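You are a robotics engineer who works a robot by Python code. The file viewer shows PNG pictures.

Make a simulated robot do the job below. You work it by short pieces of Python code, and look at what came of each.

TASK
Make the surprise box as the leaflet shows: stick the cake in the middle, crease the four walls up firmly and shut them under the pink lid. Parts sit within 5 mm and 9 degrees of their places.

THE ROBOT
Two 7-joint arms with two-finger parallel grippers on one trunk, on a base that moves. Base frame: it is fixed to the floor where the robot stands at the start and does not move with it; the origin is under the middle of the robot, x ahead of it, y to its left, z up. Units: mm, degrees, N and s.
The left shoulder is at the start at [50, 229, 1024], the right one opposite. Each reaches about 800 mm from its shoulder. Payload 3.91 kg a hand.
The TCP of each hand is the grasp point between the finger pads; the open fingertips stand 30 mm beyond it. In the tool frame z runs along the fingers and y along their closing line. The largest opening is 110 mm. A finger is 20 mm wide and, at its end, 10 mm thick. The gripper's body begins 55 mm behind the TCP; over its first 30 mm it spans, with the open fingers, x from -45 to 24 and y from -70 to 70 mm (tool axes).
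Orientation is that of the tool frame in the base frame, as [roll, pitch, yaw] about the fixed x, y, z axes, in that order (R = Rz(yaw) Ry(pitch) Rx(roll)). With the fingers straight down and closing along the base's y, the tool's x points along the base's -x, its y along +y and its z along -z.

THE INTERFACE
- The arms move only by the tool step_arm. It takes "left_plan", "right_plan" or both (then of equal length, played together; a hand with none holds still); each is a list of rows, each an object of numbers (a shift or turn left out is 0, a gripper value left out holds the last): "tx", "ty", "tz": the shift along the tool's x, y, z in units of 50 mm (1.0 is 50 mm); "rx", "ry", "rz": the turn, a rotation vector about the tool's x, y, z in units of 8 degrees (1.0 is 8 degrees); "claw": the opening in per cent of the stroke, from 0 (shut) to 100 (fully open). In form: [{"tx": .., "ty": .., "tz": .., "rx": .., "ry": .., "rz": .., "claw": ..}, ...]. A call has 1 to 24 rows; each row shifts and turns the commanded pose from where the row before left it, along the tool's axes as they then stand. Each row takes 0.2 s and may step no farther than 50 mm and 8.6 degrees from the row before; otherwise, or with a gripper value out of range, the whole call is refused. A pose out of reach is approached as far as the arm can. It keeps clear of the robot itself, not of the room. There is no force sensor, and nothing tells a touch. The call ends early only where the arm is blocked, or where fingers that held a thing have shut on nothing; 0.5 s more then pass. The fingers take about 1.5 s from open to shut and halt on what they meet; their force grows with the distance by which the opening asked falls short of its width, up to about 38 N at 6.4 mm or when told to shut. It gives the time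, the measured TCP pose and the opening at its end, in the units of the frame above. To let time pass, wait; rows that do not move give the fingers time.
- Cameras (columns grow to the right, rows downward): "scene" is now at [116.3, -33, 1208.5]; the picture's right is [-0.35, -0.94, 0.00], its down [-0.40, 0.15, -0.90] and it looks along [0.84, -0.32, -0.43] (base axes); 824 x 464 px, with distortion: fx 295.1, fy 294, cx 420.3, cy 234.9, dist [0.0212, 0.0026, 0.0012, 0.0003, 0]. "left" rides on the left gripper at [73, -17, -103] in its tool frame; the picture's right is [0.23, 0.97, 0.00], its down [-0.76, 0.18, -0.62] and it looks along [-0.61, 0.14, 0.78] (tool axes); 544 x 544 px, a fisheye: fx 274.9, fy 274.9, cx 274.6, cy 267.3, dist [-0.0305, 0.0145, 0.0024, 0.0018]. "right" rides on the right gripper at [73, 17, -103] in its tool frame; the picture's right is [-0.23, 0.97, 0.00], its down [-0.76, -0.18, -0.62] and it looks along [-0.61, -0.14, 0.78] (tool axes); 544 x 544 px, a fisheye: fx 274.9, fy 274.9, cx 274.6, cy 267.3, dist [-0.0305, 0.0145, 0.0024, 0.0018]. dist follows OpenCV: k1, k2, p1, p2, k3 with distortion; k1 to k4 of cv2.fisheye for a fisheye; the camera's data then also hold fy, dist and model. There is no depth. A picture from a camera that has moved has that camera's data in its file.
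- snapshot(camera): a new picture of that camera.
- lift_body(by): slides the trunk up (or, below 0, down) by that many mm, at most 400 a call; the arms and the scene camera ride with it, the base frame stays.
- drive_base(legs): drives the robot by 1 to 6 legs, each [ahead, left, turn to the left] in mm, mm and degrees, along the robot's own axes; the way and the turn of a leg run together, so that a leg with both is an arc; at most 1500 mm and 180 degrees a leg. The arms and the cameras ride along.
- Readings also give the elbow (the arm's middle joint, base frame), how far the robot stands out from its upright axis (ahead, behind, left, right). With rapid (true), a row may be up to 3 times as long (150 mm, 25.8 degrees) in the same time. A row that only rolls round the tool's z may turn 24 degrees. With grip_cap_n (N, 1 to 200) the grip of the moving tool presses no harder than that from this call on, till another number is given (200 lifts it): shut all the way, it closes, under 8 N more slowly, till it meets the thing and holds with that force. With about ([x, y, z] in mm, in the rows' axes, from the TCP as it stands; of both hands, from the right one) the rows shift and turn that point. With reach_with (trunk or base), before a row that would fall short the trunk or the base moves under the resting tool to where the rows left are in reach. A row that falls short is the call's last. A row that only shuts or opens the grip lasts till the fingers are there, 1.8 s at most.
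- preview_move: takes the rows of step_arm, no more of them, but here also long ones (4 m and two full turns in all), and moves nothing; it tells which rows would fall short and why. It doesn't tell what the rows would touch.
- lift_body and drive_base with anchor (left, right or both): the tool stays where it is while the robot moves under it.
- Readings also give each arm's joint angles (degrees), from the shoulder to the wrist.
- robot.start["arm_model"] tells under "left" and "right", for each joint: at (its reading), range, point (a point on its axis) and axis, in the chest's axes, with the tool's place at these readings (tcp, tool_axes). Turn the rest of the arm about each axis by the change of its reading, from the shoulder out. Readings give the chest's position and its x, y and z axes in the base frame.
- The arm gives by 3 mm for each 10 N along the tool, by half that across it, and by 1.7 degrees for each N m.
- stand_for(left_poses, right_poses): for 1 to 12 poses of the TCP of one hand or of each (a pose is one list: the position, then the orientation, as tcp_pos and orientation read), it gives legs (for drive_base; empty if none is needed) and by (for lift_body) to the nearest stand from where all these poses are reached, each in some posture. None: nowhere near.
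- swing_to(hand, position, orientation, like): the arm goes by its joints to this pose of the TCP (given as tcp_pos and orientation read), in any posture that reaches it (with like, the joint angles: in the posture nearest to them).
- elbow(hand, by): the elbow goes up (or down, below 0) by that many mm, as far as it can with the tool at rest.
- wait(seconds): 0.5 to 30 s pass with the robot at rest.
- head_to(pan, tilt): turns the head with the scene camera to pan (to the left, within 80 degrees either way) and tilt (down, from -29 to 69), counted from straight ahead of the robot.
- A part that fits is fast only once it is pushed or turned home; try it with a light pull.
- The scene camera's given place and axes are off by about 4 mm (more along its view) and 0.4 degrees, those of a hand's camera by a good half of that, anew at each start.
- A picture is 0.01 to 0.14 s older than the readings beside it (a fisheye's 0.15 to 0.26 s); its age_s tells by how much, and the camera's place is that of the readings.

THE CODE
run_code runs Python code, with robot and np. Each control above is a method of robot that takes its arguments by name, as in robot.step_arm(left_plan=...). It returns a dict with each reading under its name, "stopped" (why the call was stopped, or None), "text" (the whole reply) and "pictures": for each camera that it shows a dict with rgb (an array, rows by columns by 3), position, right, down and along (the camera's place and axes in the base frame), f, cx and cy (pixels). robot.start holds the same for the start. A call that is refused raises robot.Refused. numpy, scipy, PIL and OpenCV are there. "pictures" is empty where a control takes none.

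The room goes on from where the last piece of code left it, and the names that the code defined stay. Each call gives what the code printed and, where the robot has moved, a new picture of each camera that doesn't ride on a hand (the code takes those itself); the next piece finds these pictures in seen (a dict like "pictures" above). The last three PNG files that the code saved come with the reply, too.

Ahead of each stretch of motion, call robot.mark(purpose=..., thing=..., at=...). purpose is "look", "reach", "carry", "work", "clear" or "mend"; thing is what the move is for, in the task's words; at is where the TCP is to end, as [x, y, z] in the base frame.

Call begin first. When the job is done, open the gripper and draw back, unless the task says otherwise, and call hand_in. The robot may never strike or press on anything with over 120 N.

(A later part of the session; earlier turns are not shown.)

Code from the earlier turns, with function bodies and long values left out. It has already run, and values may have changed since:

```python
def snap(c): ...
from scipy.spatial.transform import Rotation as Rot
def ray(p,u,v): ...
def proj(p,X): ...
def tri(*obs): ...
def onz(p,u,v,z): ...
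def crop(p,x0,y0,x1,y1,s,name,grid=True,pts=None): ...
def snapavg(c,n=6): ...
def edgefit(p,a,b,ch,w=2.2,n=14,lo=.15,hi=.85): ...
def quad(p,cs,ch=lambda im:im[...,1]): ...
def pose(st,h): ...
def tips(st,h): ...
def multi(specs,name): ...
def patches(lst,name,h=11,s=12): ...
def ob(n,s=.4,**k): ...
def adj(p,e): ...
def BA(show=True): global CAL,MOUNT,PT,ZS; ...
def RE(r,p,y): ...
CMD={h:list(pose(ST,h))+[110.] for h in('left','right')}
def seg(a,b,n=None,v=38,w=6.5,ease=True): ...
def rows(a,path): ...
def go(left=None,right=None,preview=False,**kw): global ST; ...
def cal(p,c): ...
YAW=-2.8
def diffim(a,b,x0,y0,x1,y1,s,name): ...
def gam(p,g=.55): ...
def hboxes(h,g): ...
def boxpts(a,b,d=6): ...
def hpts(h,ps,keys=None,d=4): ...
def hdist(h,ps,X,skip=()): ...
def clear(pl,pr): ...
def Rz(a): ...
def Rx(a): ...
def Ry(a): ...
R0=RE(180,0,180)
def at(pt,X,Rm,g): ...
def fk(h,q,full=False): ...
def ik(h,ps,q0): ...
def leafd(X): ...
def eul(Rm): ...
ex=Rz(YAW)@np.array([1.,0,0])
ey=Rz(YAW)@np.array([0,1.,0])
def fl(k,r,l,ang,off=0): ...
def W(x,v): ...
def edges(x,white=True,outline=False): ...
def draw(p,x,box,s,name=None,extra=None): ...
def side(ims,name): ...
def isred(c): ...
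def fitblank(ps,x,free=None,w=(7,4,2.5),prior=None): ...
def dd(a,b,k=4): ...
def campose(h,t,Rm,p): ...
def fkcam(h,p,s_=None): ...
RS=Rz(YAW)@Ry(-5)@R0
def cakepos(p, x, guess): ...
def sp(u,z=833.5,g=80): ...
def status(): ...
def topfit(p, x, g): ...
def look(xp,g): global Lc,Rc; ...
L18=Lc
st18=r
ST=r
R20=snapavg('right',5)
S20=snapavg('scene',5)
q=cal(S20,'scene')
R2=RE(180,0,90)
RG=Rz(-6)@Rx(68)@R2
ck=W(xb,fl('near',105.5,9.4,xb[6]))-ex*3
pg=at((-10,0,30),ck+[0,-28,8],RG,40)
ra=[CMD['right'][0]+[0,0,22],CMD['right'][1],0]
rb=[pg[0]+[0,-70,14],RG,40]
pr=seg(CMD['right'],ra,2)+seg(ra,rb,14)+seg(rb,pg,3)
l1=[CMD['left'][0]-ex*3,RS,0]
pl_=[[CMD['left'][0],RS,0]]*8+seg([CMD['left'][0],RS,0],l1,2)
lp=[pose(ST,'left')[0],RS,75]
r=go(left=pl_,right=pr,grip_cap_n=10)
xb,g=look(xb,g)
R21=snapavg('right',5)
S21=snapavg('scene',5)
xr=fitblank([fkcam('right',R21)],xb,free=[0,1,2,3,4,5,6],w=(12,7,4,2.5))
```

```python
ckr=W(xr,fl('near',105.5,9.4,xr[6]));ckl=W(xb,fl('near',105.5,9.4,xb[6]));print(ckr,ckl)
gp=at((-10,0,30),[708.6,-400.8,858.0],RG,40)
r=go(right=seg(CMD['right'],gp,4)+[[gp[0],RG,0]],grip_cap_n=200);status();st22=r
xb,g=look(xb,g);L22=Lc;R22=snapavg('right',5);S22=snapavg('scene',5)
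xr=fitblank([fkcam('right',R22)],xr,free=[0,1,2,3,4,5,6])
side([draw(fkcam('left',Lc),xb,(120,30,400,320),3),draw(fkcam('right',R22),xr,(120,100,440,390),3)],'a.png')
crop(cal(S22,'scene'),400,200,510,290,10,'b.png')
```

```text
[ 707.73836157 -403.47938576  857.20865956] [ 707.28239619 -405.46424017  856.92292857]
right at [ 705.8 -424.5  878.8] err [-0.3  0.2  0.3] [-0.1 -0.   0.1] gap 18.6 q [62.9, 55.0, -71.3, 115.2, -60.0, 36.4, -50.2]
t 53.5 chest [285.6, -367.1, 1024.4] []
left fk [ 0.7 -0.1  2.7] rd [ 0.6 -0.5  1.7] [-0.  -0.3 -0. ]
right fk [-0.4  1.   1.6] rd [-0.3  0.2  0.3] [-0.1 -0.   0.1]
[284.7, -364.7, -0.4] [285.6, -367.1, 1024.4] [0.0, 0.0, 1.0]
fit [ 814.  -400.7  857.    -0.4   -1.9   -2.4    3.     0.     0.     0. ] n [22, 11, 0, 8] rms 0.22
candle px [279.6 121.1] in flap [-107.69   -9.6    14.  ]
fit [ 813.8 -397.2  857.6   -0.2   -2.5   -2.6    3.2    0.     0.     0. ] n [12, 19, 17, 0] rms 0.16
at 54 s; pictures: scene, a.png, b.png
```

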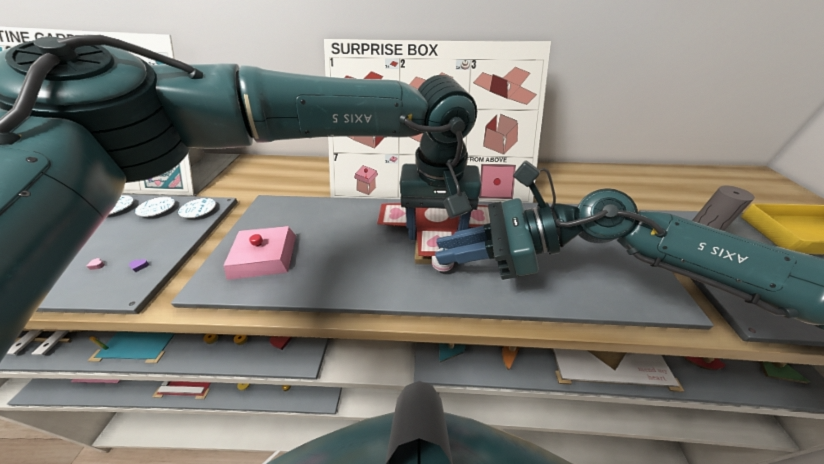

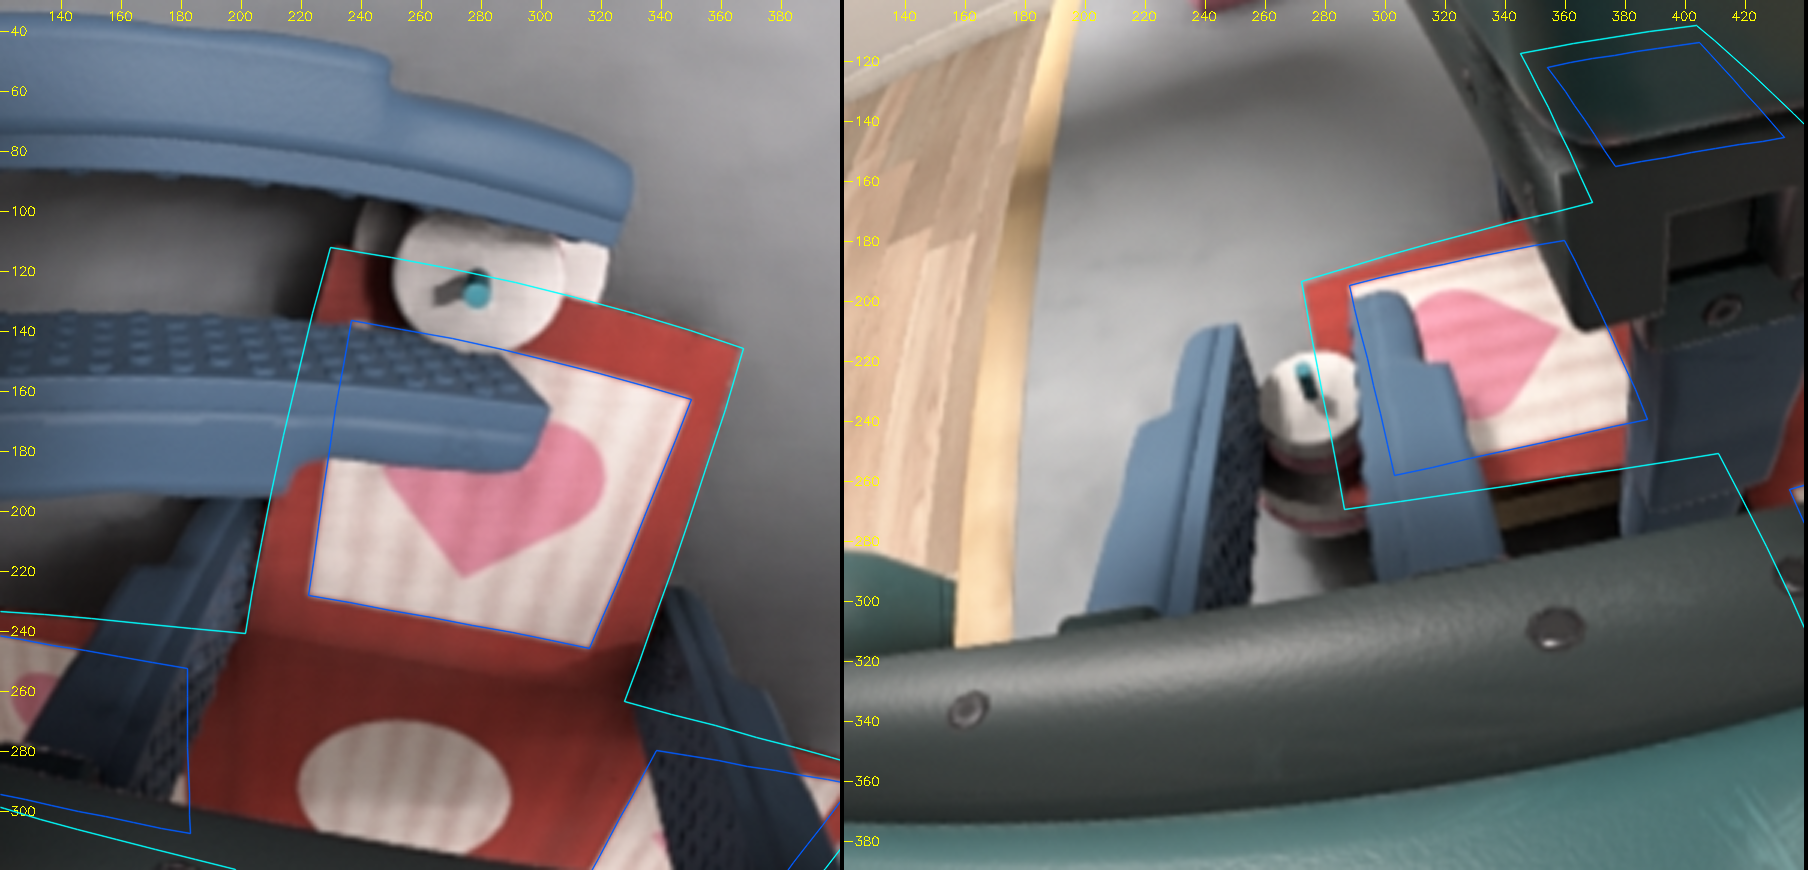

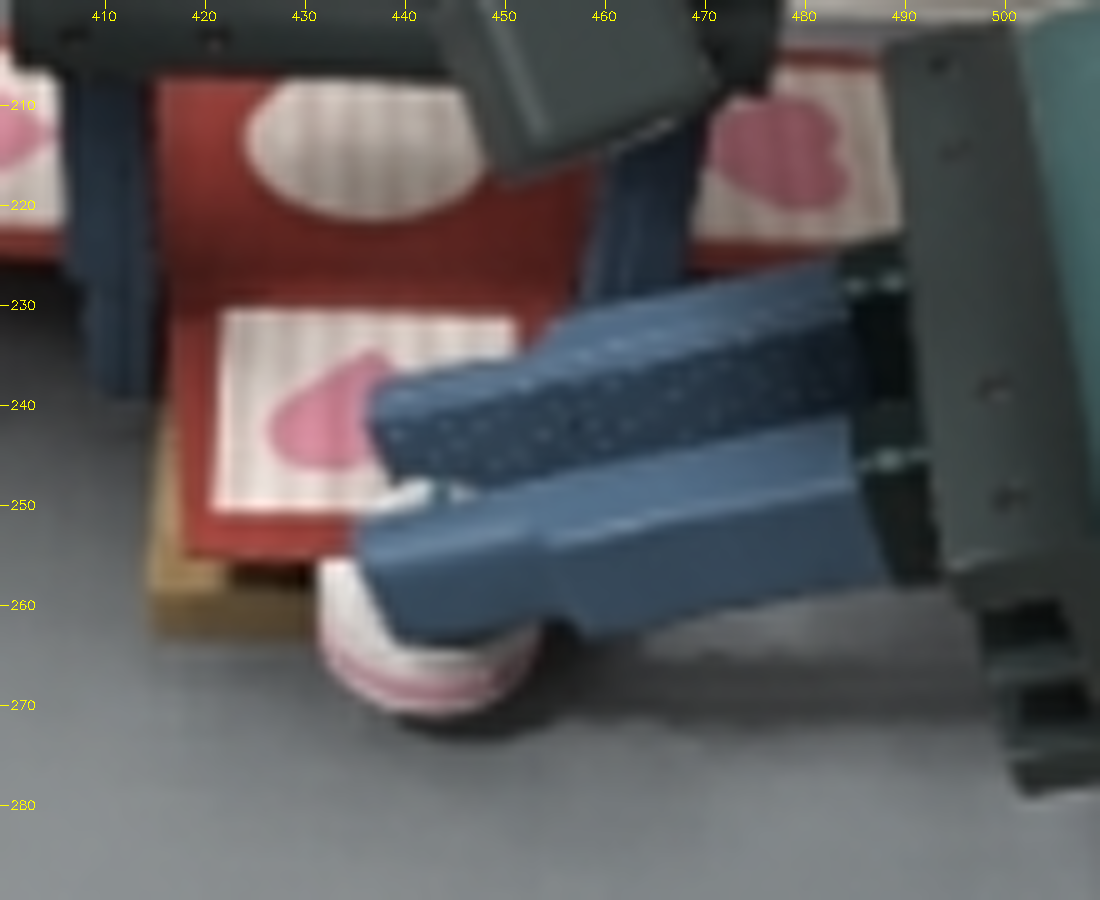

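```python
lt=[CMD['left'][0]-ex*8,RS,0];rt=[CMD['right'][0]-ex*30,RG,0]
robot.mark(purpose='mend',thing='cake, drawn off the near wall',at=rt[0].tolist())
r=go(left=seg(CMD['left'],lt,3),right=seg(CMD['right'],[CMD['right'][0]-ex*14,RG,0],3)+seg([CMD['right'][0]-ex*14,RG,0],rt,10,ease=False));status();st23=r
xb,g=look(xb,g);L23=Lc;R23=snapavg('right',3);S23=snapavg('scene',3)
side([draw(fkcam('left',Lc),xb,(120,30,400,320),3),draw(fkcam('right',R23),xb,(120,100,440,390),3)],'a.png')
crop(cal(S23,'scene'),400,200,510,290,10,'b.png')
```

```text
left at [ 749.2 -398.3  873.3] err [-10.   -0.9   1.9] [ 0.3  0.9 -0.7] gap 71.4 q [104.2, 7.7, -101.1, 84.3, -79.0, 81.6, -108.5]
right at [ 685.9 -423.8  878.2] err [ 9.8 -0.5 -0.3] [ 0.  -1.  -1.4] gap 18.1 q [63.8, 58.2, -74.5, 120.9, -63.4, 30.9, -46.9]
t 56.4 chest [285.2, -366.7, 1024.6] []
left fk [-9.6 -1.2  2.2] rd [-10.   -0.9   1.9] [ 0.3  0.9 -0.7]
right fk [ 9.4 -0.2  0.3] rd [ 9.8 -0.5 -0.3] [ 0.  -1.  -1.4]
[284.7, -364.7, -0.4] [285.2, -366.7, 1024.6] [0.0004, 0.0007, 1.0]
fit [ 794.4 -402.   855.2   -0.1   -0.3   -3.3    0.4    0.     0.     0. ] n [22, 10, 0, 8] rms 0.2
candle px [279.9 119.8] in flap [-106.17   -9.62   14.  ]
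at 56 s; pictures: scene, a.png, b.png
```

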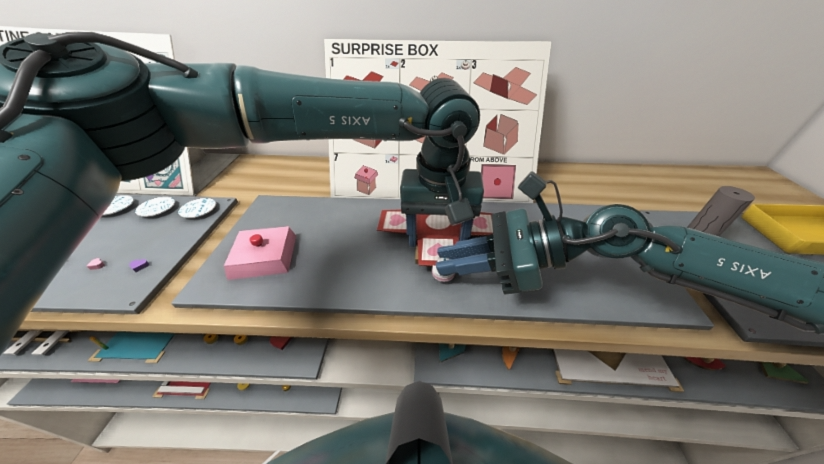

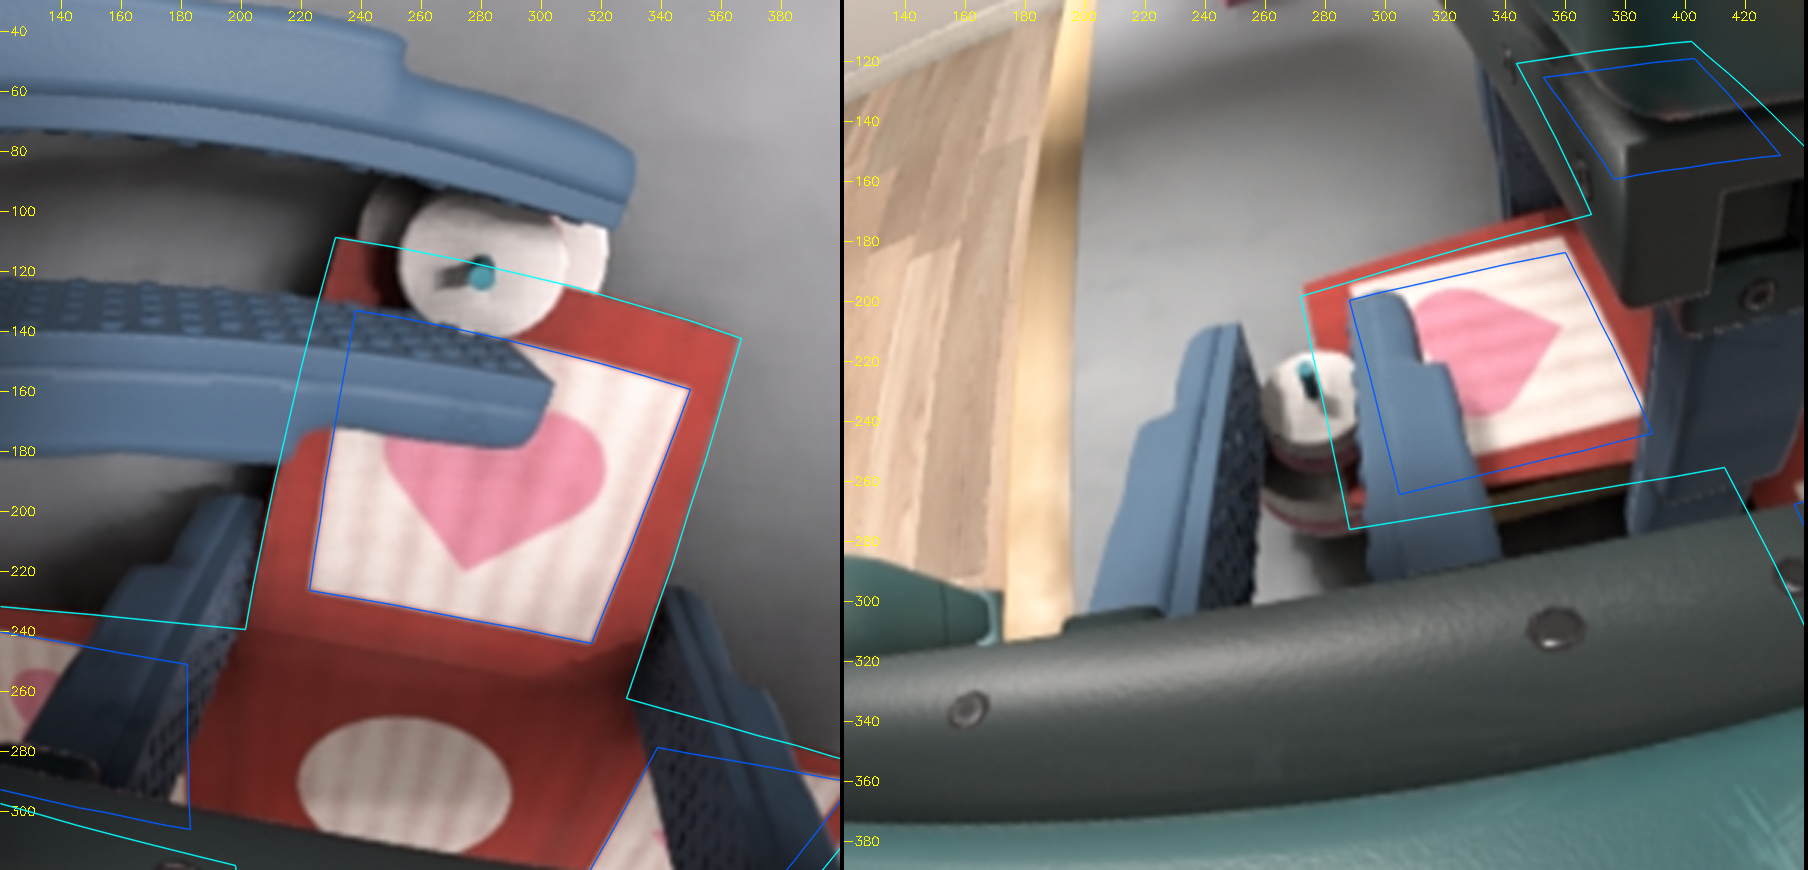

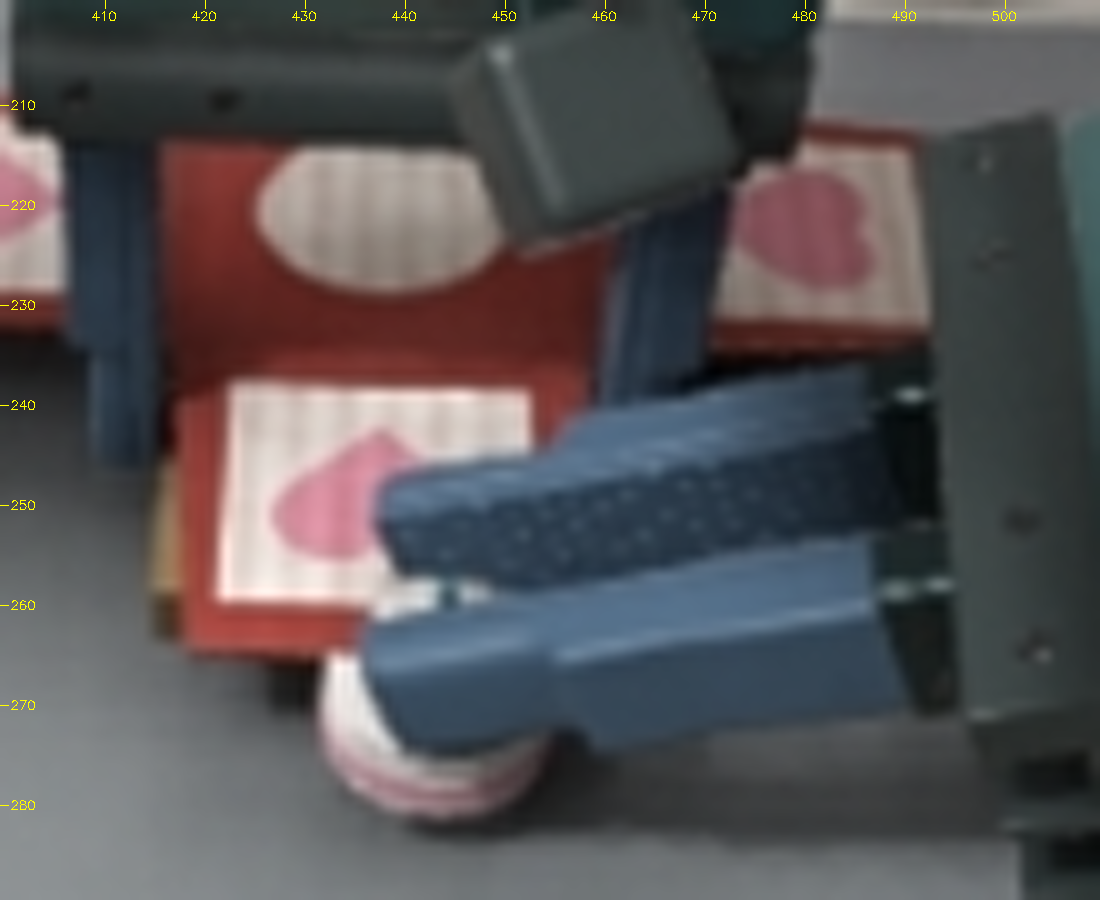

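```python
rt=[CMD['right'][0]-ex*9,RG,0]
robot.mark(purpose='mend',thing='cake, drawn off the near wall',at=rt[0].tolist())
r=go(right=seg(CMD['right'],rt,8,ease=False));status();st24=r
xb,g=look(xb,g);L24=Lc;R24=snapavg('right',3);S24=snapavg('scene',3)
side([draw(fkcam('left',Lc),xb,(120,30,400,320),3),draw(fkcam('right',R24),xb,(120,100,440,390),3)],'a.png')
```

```text
right at [ 682.4 -423.7  878.5] err [15.3 -0.9 -0. ] [ 0.1 -1.5 -2.1] gap 18.5 q [63.8, 58.9, -74.9, 122.1, -64.5, 29.8, -46.1]
t 58.2 chest [285.2, -366.6, 1024.6] []
left fk [-11.4  -1.7   3. ] rd [-12.5  -1.7   2.9] [ 0.3  1.2 -0.8]
right fk [14.6 -1.   0.4] rd [15.3 -0.9 -0. ] [ 0.1 -1.5 -2.1]
[284.7, -364.7, -0.4] [285.2, -366.6, 1024.6] [0.0004, 0.0008, 1.0]
fit [ 792.3 -402.5  855.7   -0.2    0.2   -3.4   -0.1    0.     0.     0. ] n [23, 10, 0, 8] rms 0.21
candle px [279.8 119.4] in flap [-105.98   -9.74   14.  ]
at 58 s; pictures: scene, a.png
```

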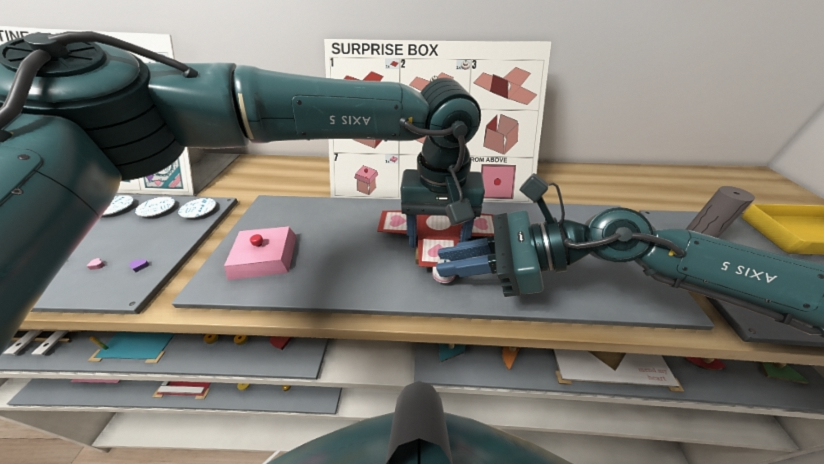

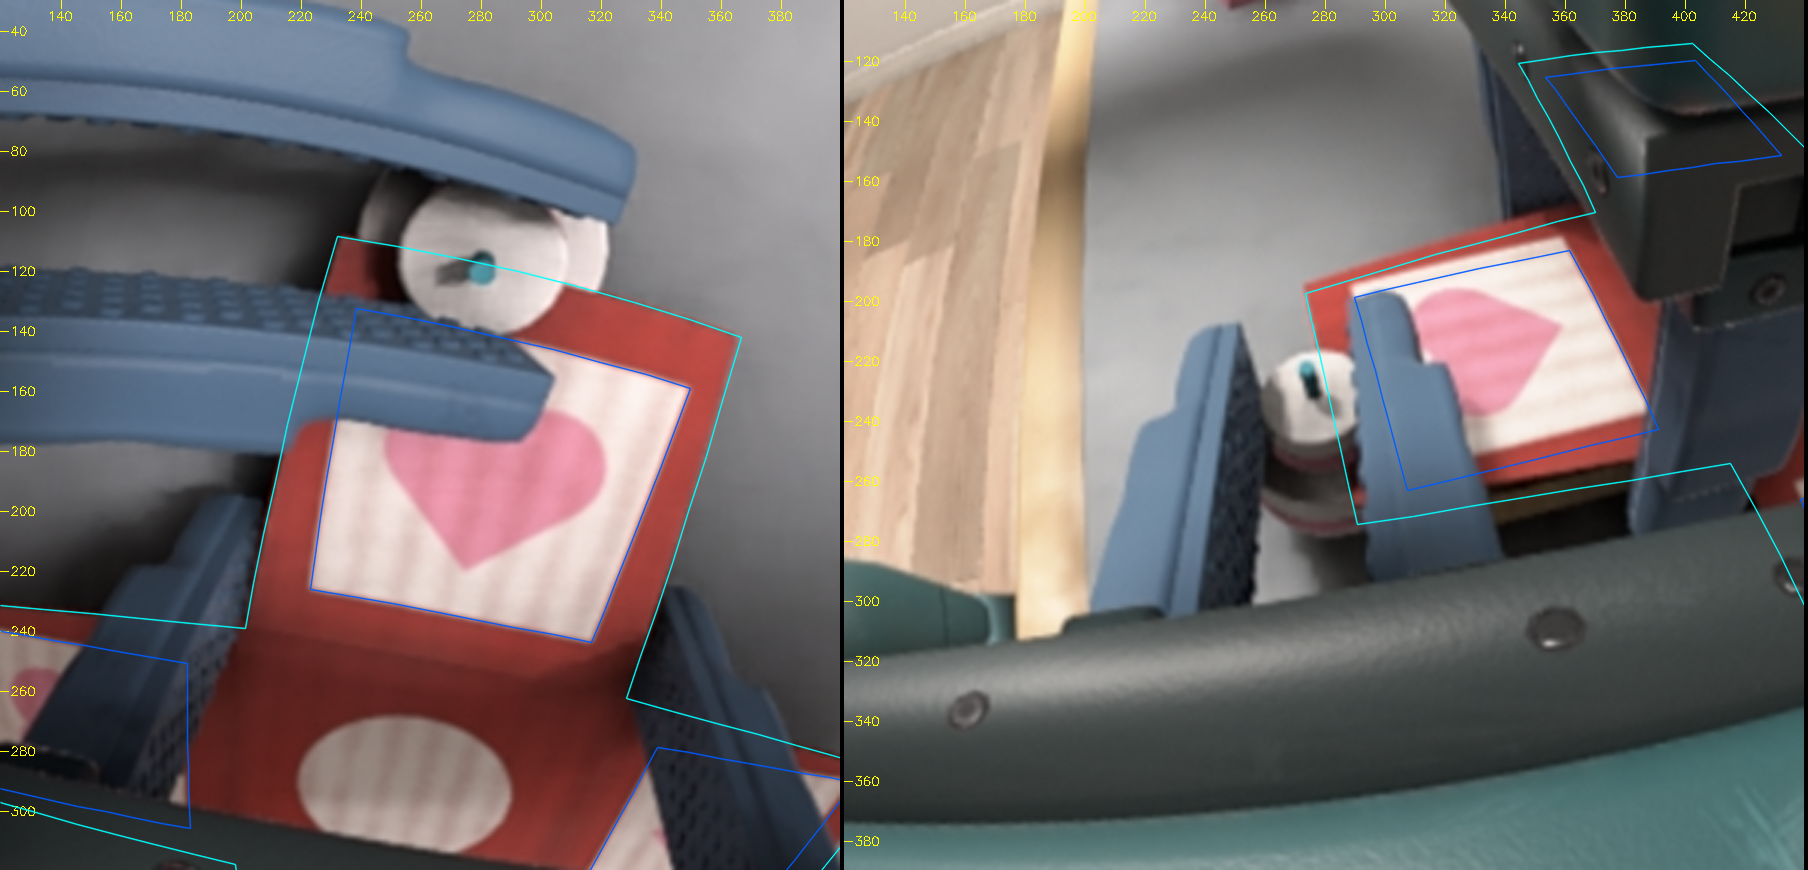

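```python
def about(ps,X,ax,deg):
    Q_=Rot.from_rotvec(np.array(ax)*np.radians(deg)).as_matrix();return [X+Q_@(ps[0]-X),Q_@ps[1],ps[2]]
base_r=list(CMD['right']);piv=base_r[0]+RG@np.array([-10,0,30.])+[0,-3,4]
rt=about(base_r,piv,ey,-8)
r=go(right=seg(CMD['right'],rt,6));status();st25=r
xb,g=look(xb,g);L25=Lc;R25=snapavg('right',3)
side([draw(fkcam('left',Lc),xb,(120,30,400,320),3),draw(fkcam('right',R25),xb,(120,100,440,390),3)],'a.png')
```

```text
right at [ 677.5 -425.9  878.4] err [12.6 -3.2  0.3] [-0.1 -0.3 -2.2] gap 19.6 q [63.7, 60.4, -75.8, 124.9, -70.7, 26.3, -46.8]
t 59.8 chest [284.0, -366.5, 1023.9] []
left fk [-13.9  -3.8   4. ] rd [-14.   -5.8   3.2] [-0.2  1.6 -0.8]
right fk [12.  -2.5 -0.1] rd [12.6 -3.2  0.3] [-0.1 -0.3 -2.2]
[284.7, -364.8, -0.4] [284.0, -366.5, 1023.9] [0.0, 0.0, 1.0]
fit [ 789.7 -405.   856.5   -0.7    0.5   -3.7   -1.9    0.     0.     0. ] n [22, 10, 0, 8] rms 0.21
candle px [272.  137.7] in flap [-97.46 -10.82  14.  ]
at 60 s; pictures: scene, a.png
```

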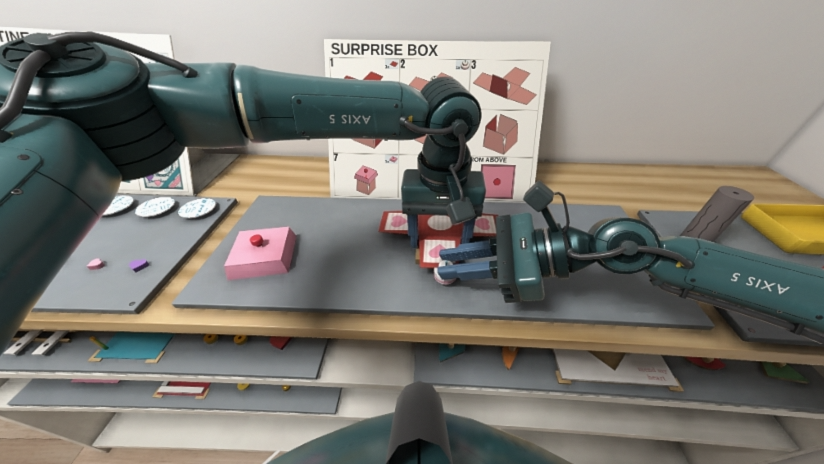

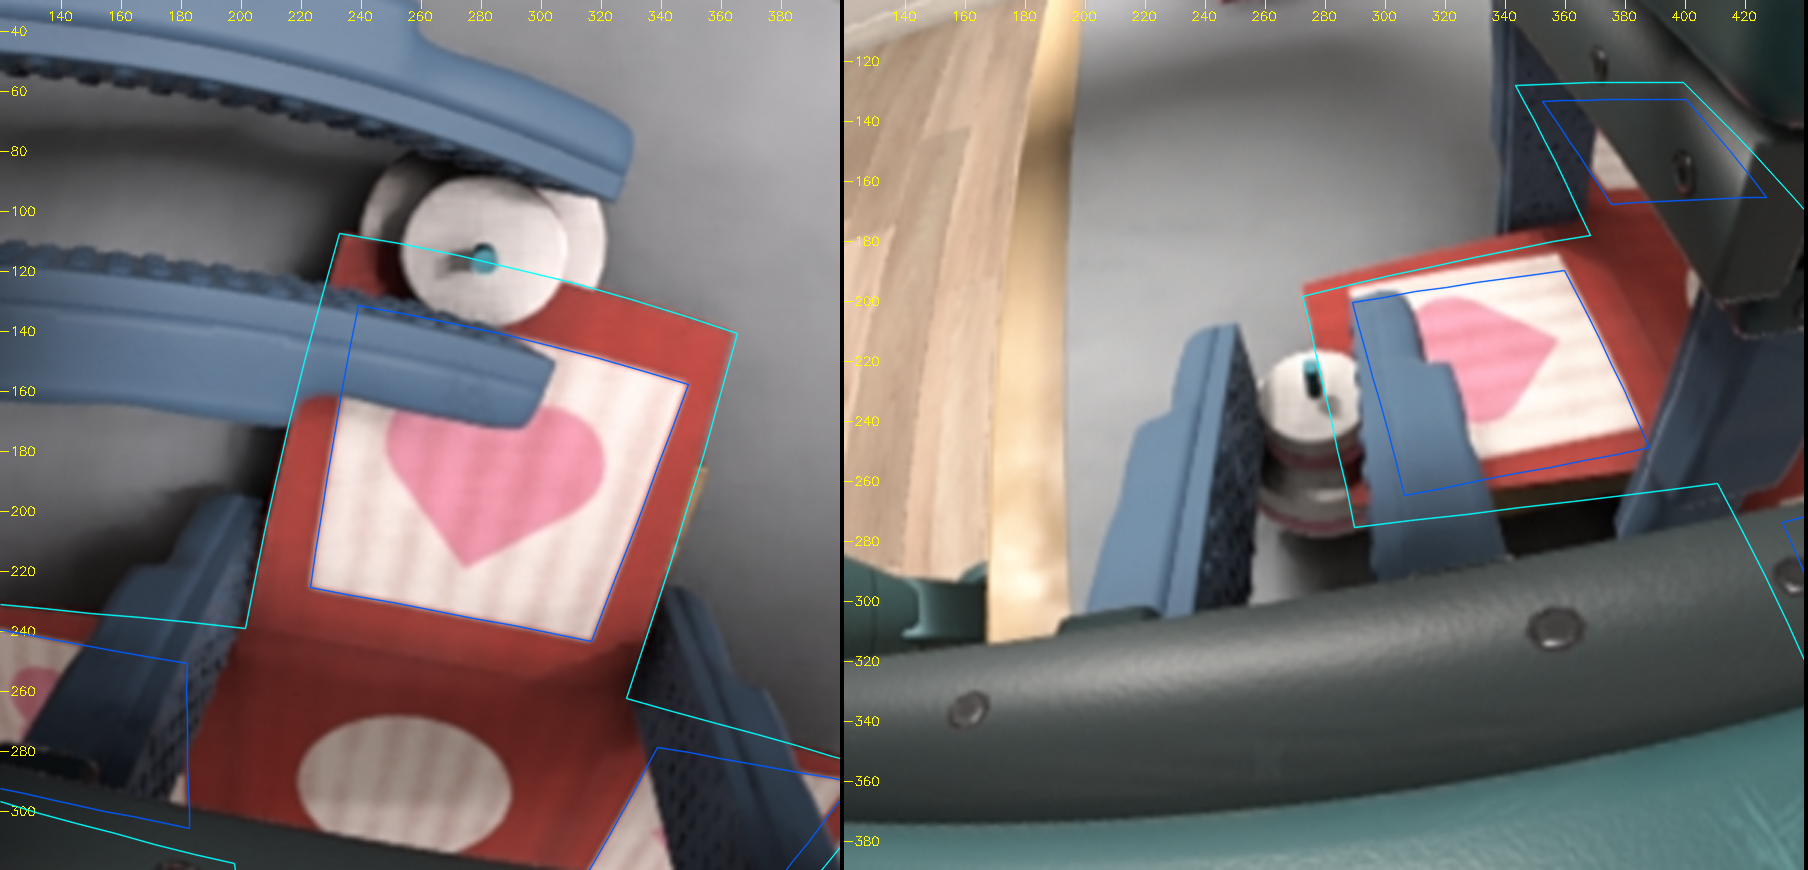

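```python
b1=[base_r[0]+ex*10,RG,0];r1=about(b1,piv+ex*10,ey,8)
r2=[r1[0]-ex*3,r1[1],0]
lp=[pose(ST,'left')[0]+ex*5,RS,71]
print(clear(lp,[r1[0]+ex*9,r1[1],19]))
r=go(right=seg(CMD['right'],r1,7)+seg(r1,r2,6,ease=False));status();st26=r
xb,g=look(xb,(281,116));L26=Lc;R26=snapavg('right',3)
side([draw(fkcam('left',Lc),xb,(120,30,400,320),3),draw(fkcam('right',R26),xb,(120,100,440,390),3)],'a.png')
```

```text
(14.7, 'body', 'L')
right at [ 685.7 -426.5  881.3] err [ 9.3 -3.2  2.7] [ 0.4 -2.1 -1.6] gap 18.7 q [63.6, 57.7, -73.1, 119.1, -58.9, 34.5, -44.2]
t 62.5 chest [283.7, -366.4, 1023.9] []
left fk [-11.1  -2.8   2.7] rd [-10.5  -2.9   3.8] [ 0.6  1.3 -0.6]
right fk [ 8.1 -2.   3. ] rd [ 9.3 -3.2  2.7] [ 0.4 -2.1 -1.6]
[284.7, -364.7, -0.4] [283.7, -366.4, 1023.9] [-0.0004, 0.0, 1.0]
fit [ 792.6 -403.5  855.3    0.1    0.3   -3.5    0.8    0.     0.     0. ] n [22, 10, 0, 8] rms 0.21
candle px [281.7 100.2] in flap [-113.58  -11.06   14.  ]
at 63 s; pictures: scene, a.png
```

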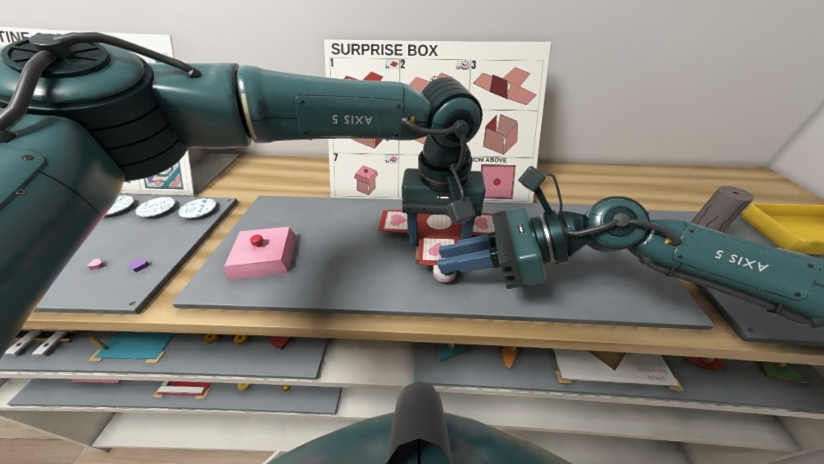

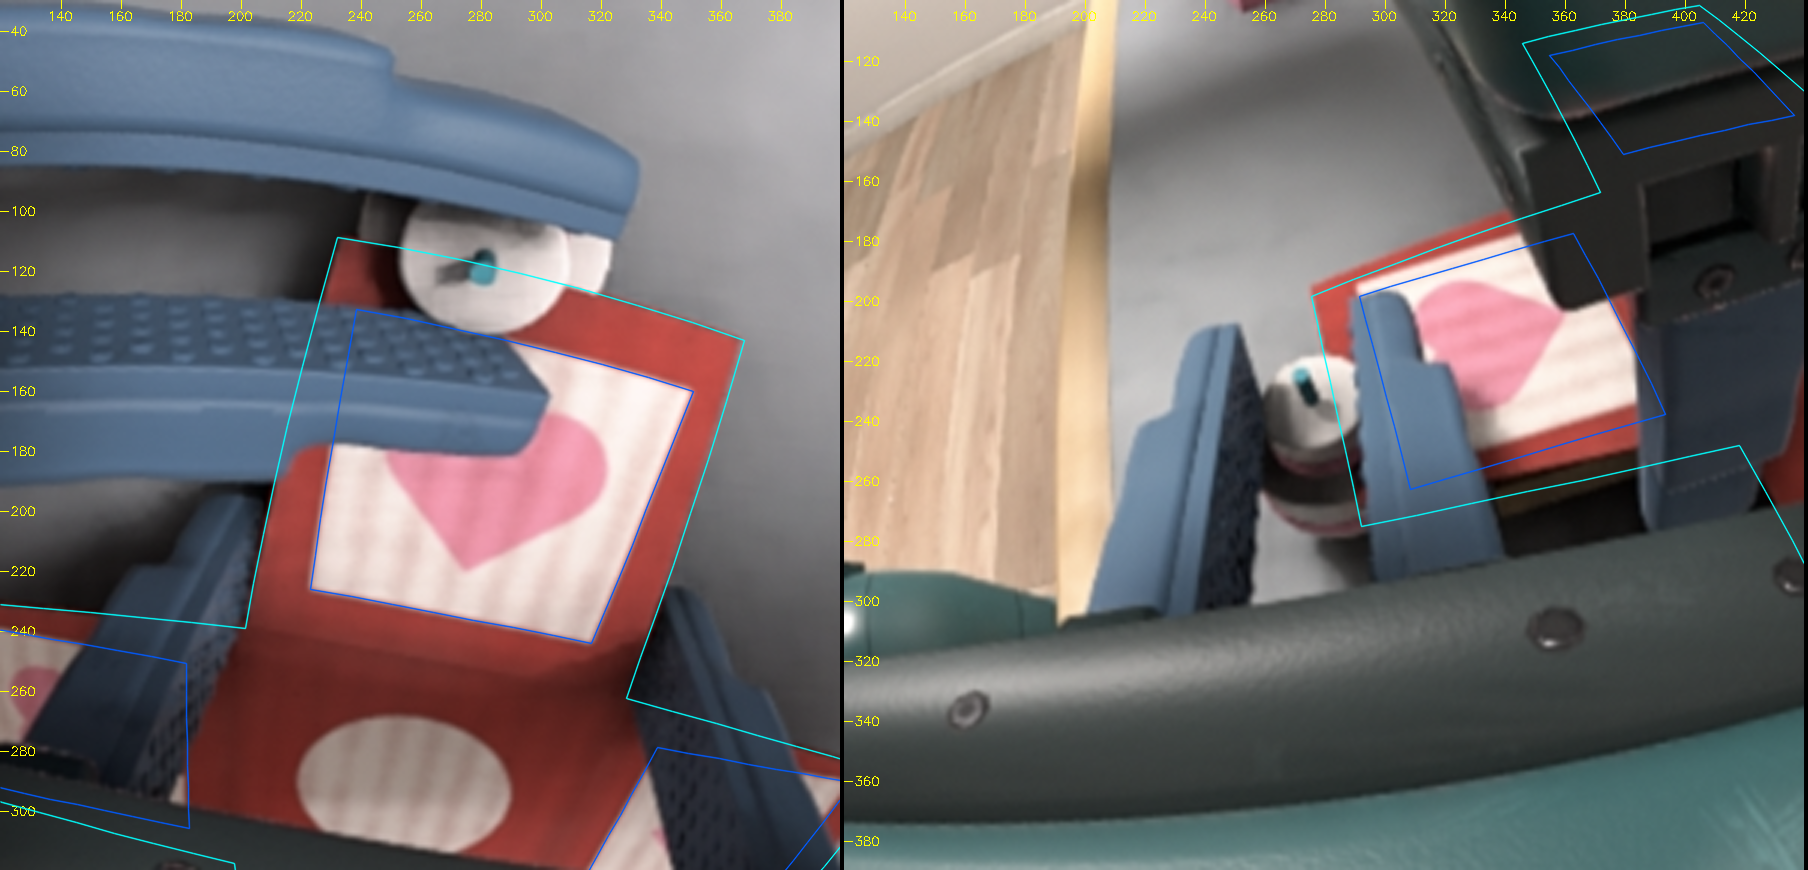

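```python
r=robot.wait(seconds=5);ST=r;status();print(r['right_finger_gap'])
L27=snapavg('left',5)
multi([(L24,225,75,345,165,4.5),(L26,225,75,345,165,4.5),(L27,225,75,345,165,4.5)],'a.png')
multi([(dd(L26,L27,3),200,60,400,260,4)],'b.png')
```

```text
left fk [-11.3  -2.4   2.7] rd [-10.6  -2.9   3.9] [ 0.6  1.2 -0.6]
right fk [ 7.6 -2.4  2.3] rd [ 8.3 -2.3  2.7] [ 0.4 -1.8 -1.6]
[284.7, -364.7, -0.4] [283.6, -366.5, 1023.9] [-0.0005, 0.0, 1.0]
18.7
at 68 s; pictures: scene, a.png, b.png
```

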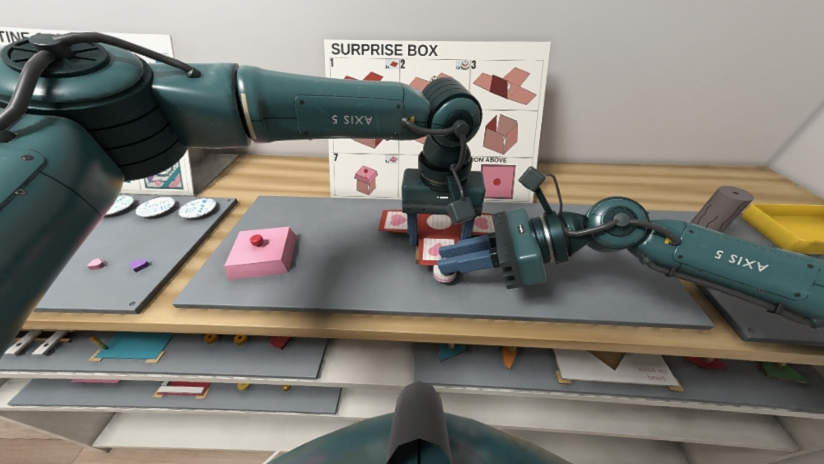

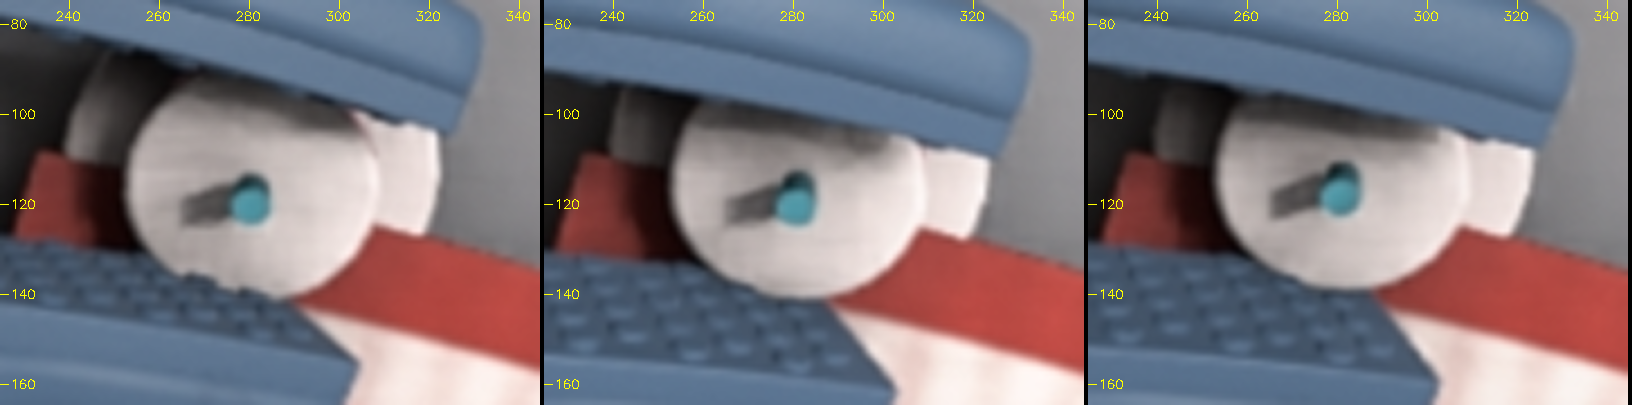

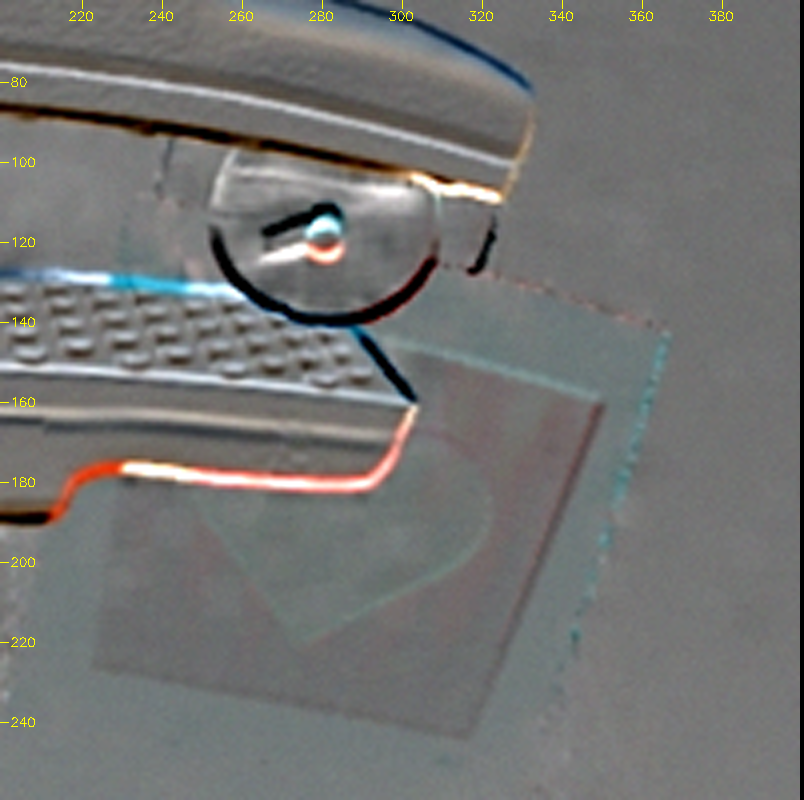

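```python
r=go(right=seg(CMD['right'],[CMD['right'][0]-ex*6,CMD['right'][1],0],6,ease=False))
r=robot.wait(seconds=10);ST=r;status();print(r['right_finger_gap'],r['left_finger_gap'])
L28=snapavg('left',5);R28=snapavg('right',3)
multi([(L27,180,30,400,260,3.5),(L28,180,30,400,260,3.5)],'a.png')
multi([(R26,190,160,400,320,4),(R28,190,160,400,320,4)],'b.png')
```

```text
right at [ 683.5 -426.3  881.5] err [13.1 -3.3  2.9] [ 0.3 -1.9 -1.8] gap 18.7 q [63.7, 58.1, -73.3, 119.8, -59.4, 34.0, -43.4]
t 68.8 chest [283.9, -366.4, 1023.9] []
left fk [-12.3  -2.7   2.2] rd [-12.8  -4.1   2.5] [ 0.3  1.3 -0.9]
right fk [10.8 -2.9  3. ] rd [11.4 -3.   3. ] [ 0.3 -1.6 -1.8]
[284.7, -364.7, -0.4] [283.8, -366.4, 1023.9] [-0.0003, 0.0, 1.0]
18.7 71.3
at 79 s; pictures: scene, a.png, b.png
```

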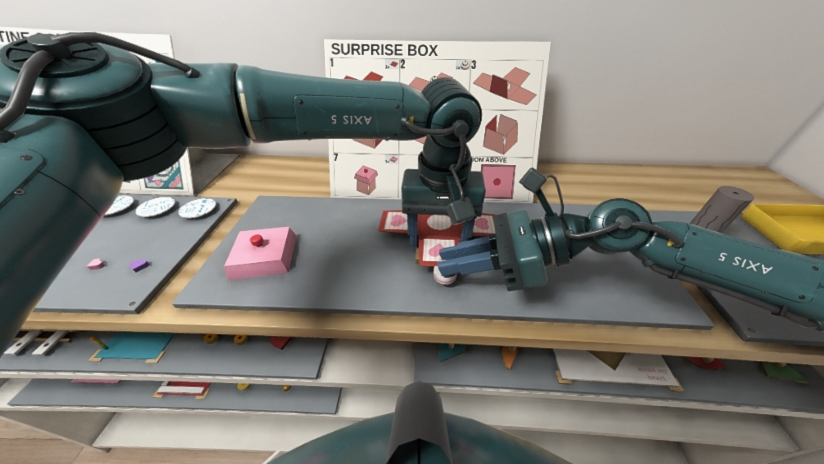

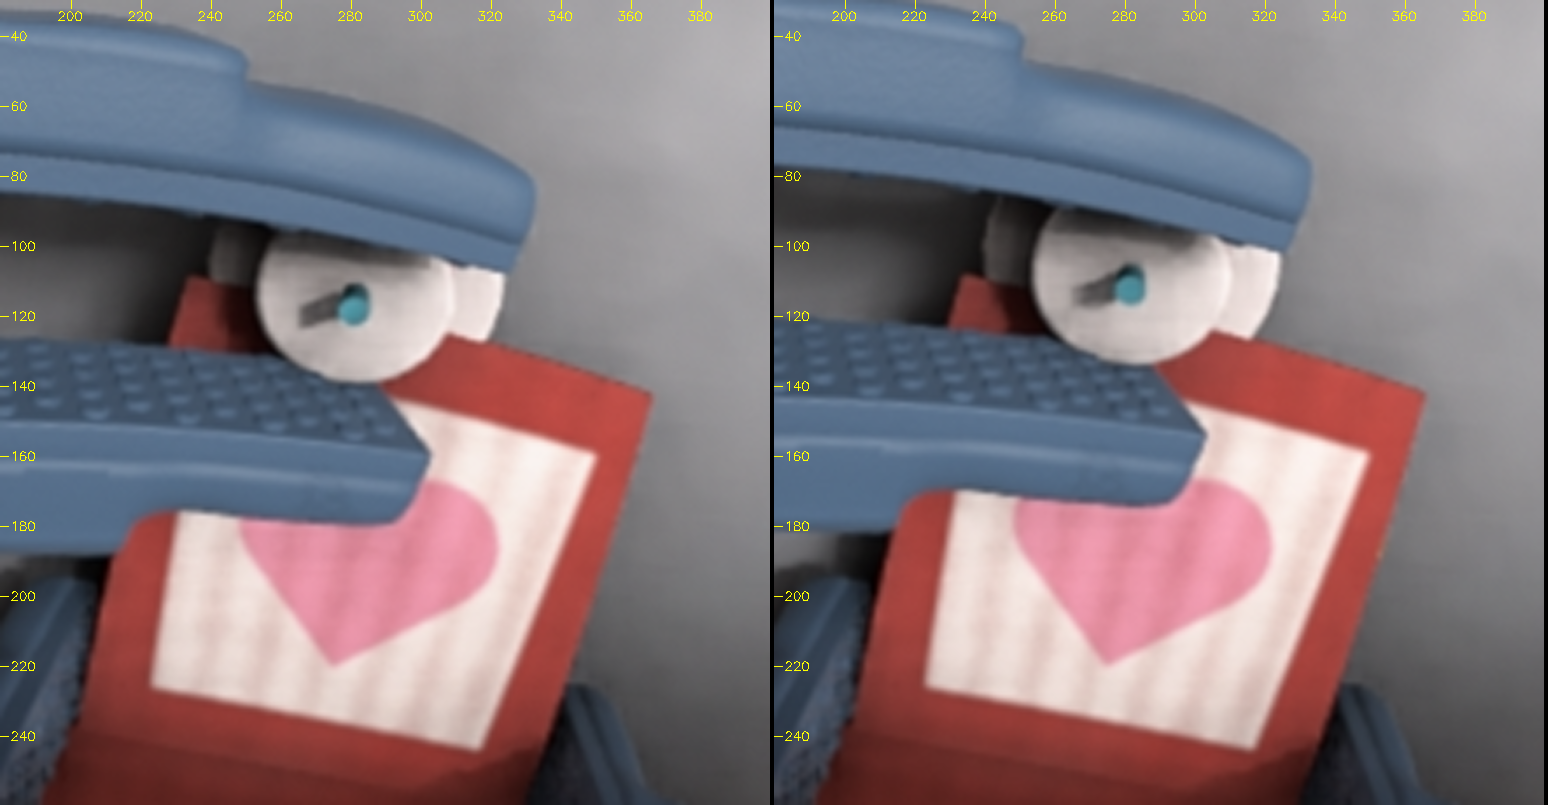

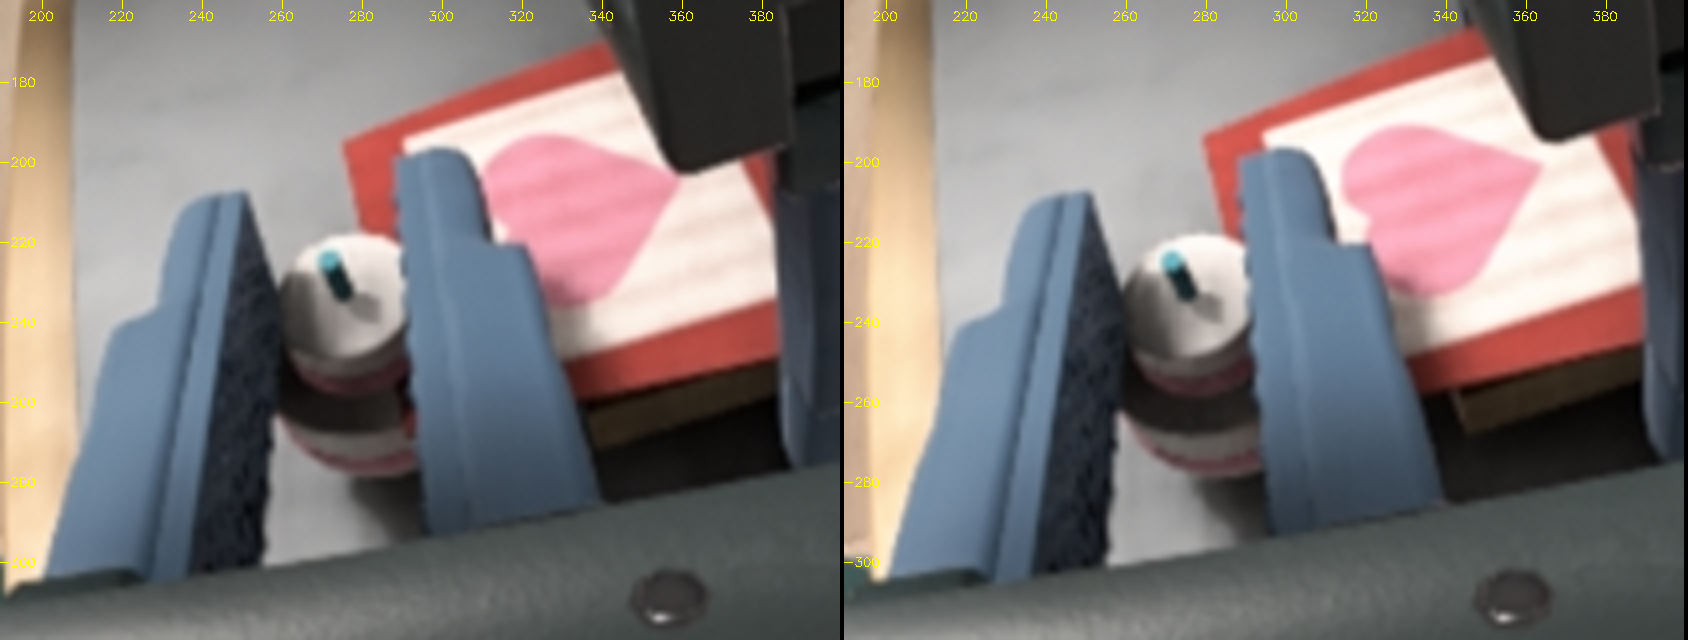

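```python
def load(): return (pose(ST,'right')[0]-CMD['right'][0])@ex
r=go(right=seg(CMD['right'],[CMD['right'][0]-ex*4,CMD['right'][1],0],8,ease=False))
for i in range(8):
    ST=robot.wait(seconds=2)
    if load()<4: break
status();print(i,ST['right_finger_gap'],ST['left_finger_gap'])
L29=snapavg('left',5);R29=snapavg('right',3)
multi([(L29,180,30,400,260,3.5),(R29,190,160,400,320,4)],'a.png')
```

```text
right at [ 679.6 -427.4  880.2] err [13.2 -4.6  1.6] [ 0.3 -1.9 -2.3] gap 18.7 q [63.6, 58.5, -73.6, 120.7, -60.1, 33.3, -42.6]
t 80.6 chest [283.9, -366.4, 1023.9] []
left fk [-2.4 -0.1  1.5] rd [-2.2 -1.4  1.6] [ 0.2 -0.1 -0.1]
right fk [-1.   0.5  0.6] rd [-0.3  0.2  1.3] [-0.1  0.1  0. ]
[284.7, -364.7, -0.4] [284.0, -366.4, 1023.9] [0.0, 0.0, 1.0]
4 0.0 71.4
at 96 s; pictures: scene, a.png
```

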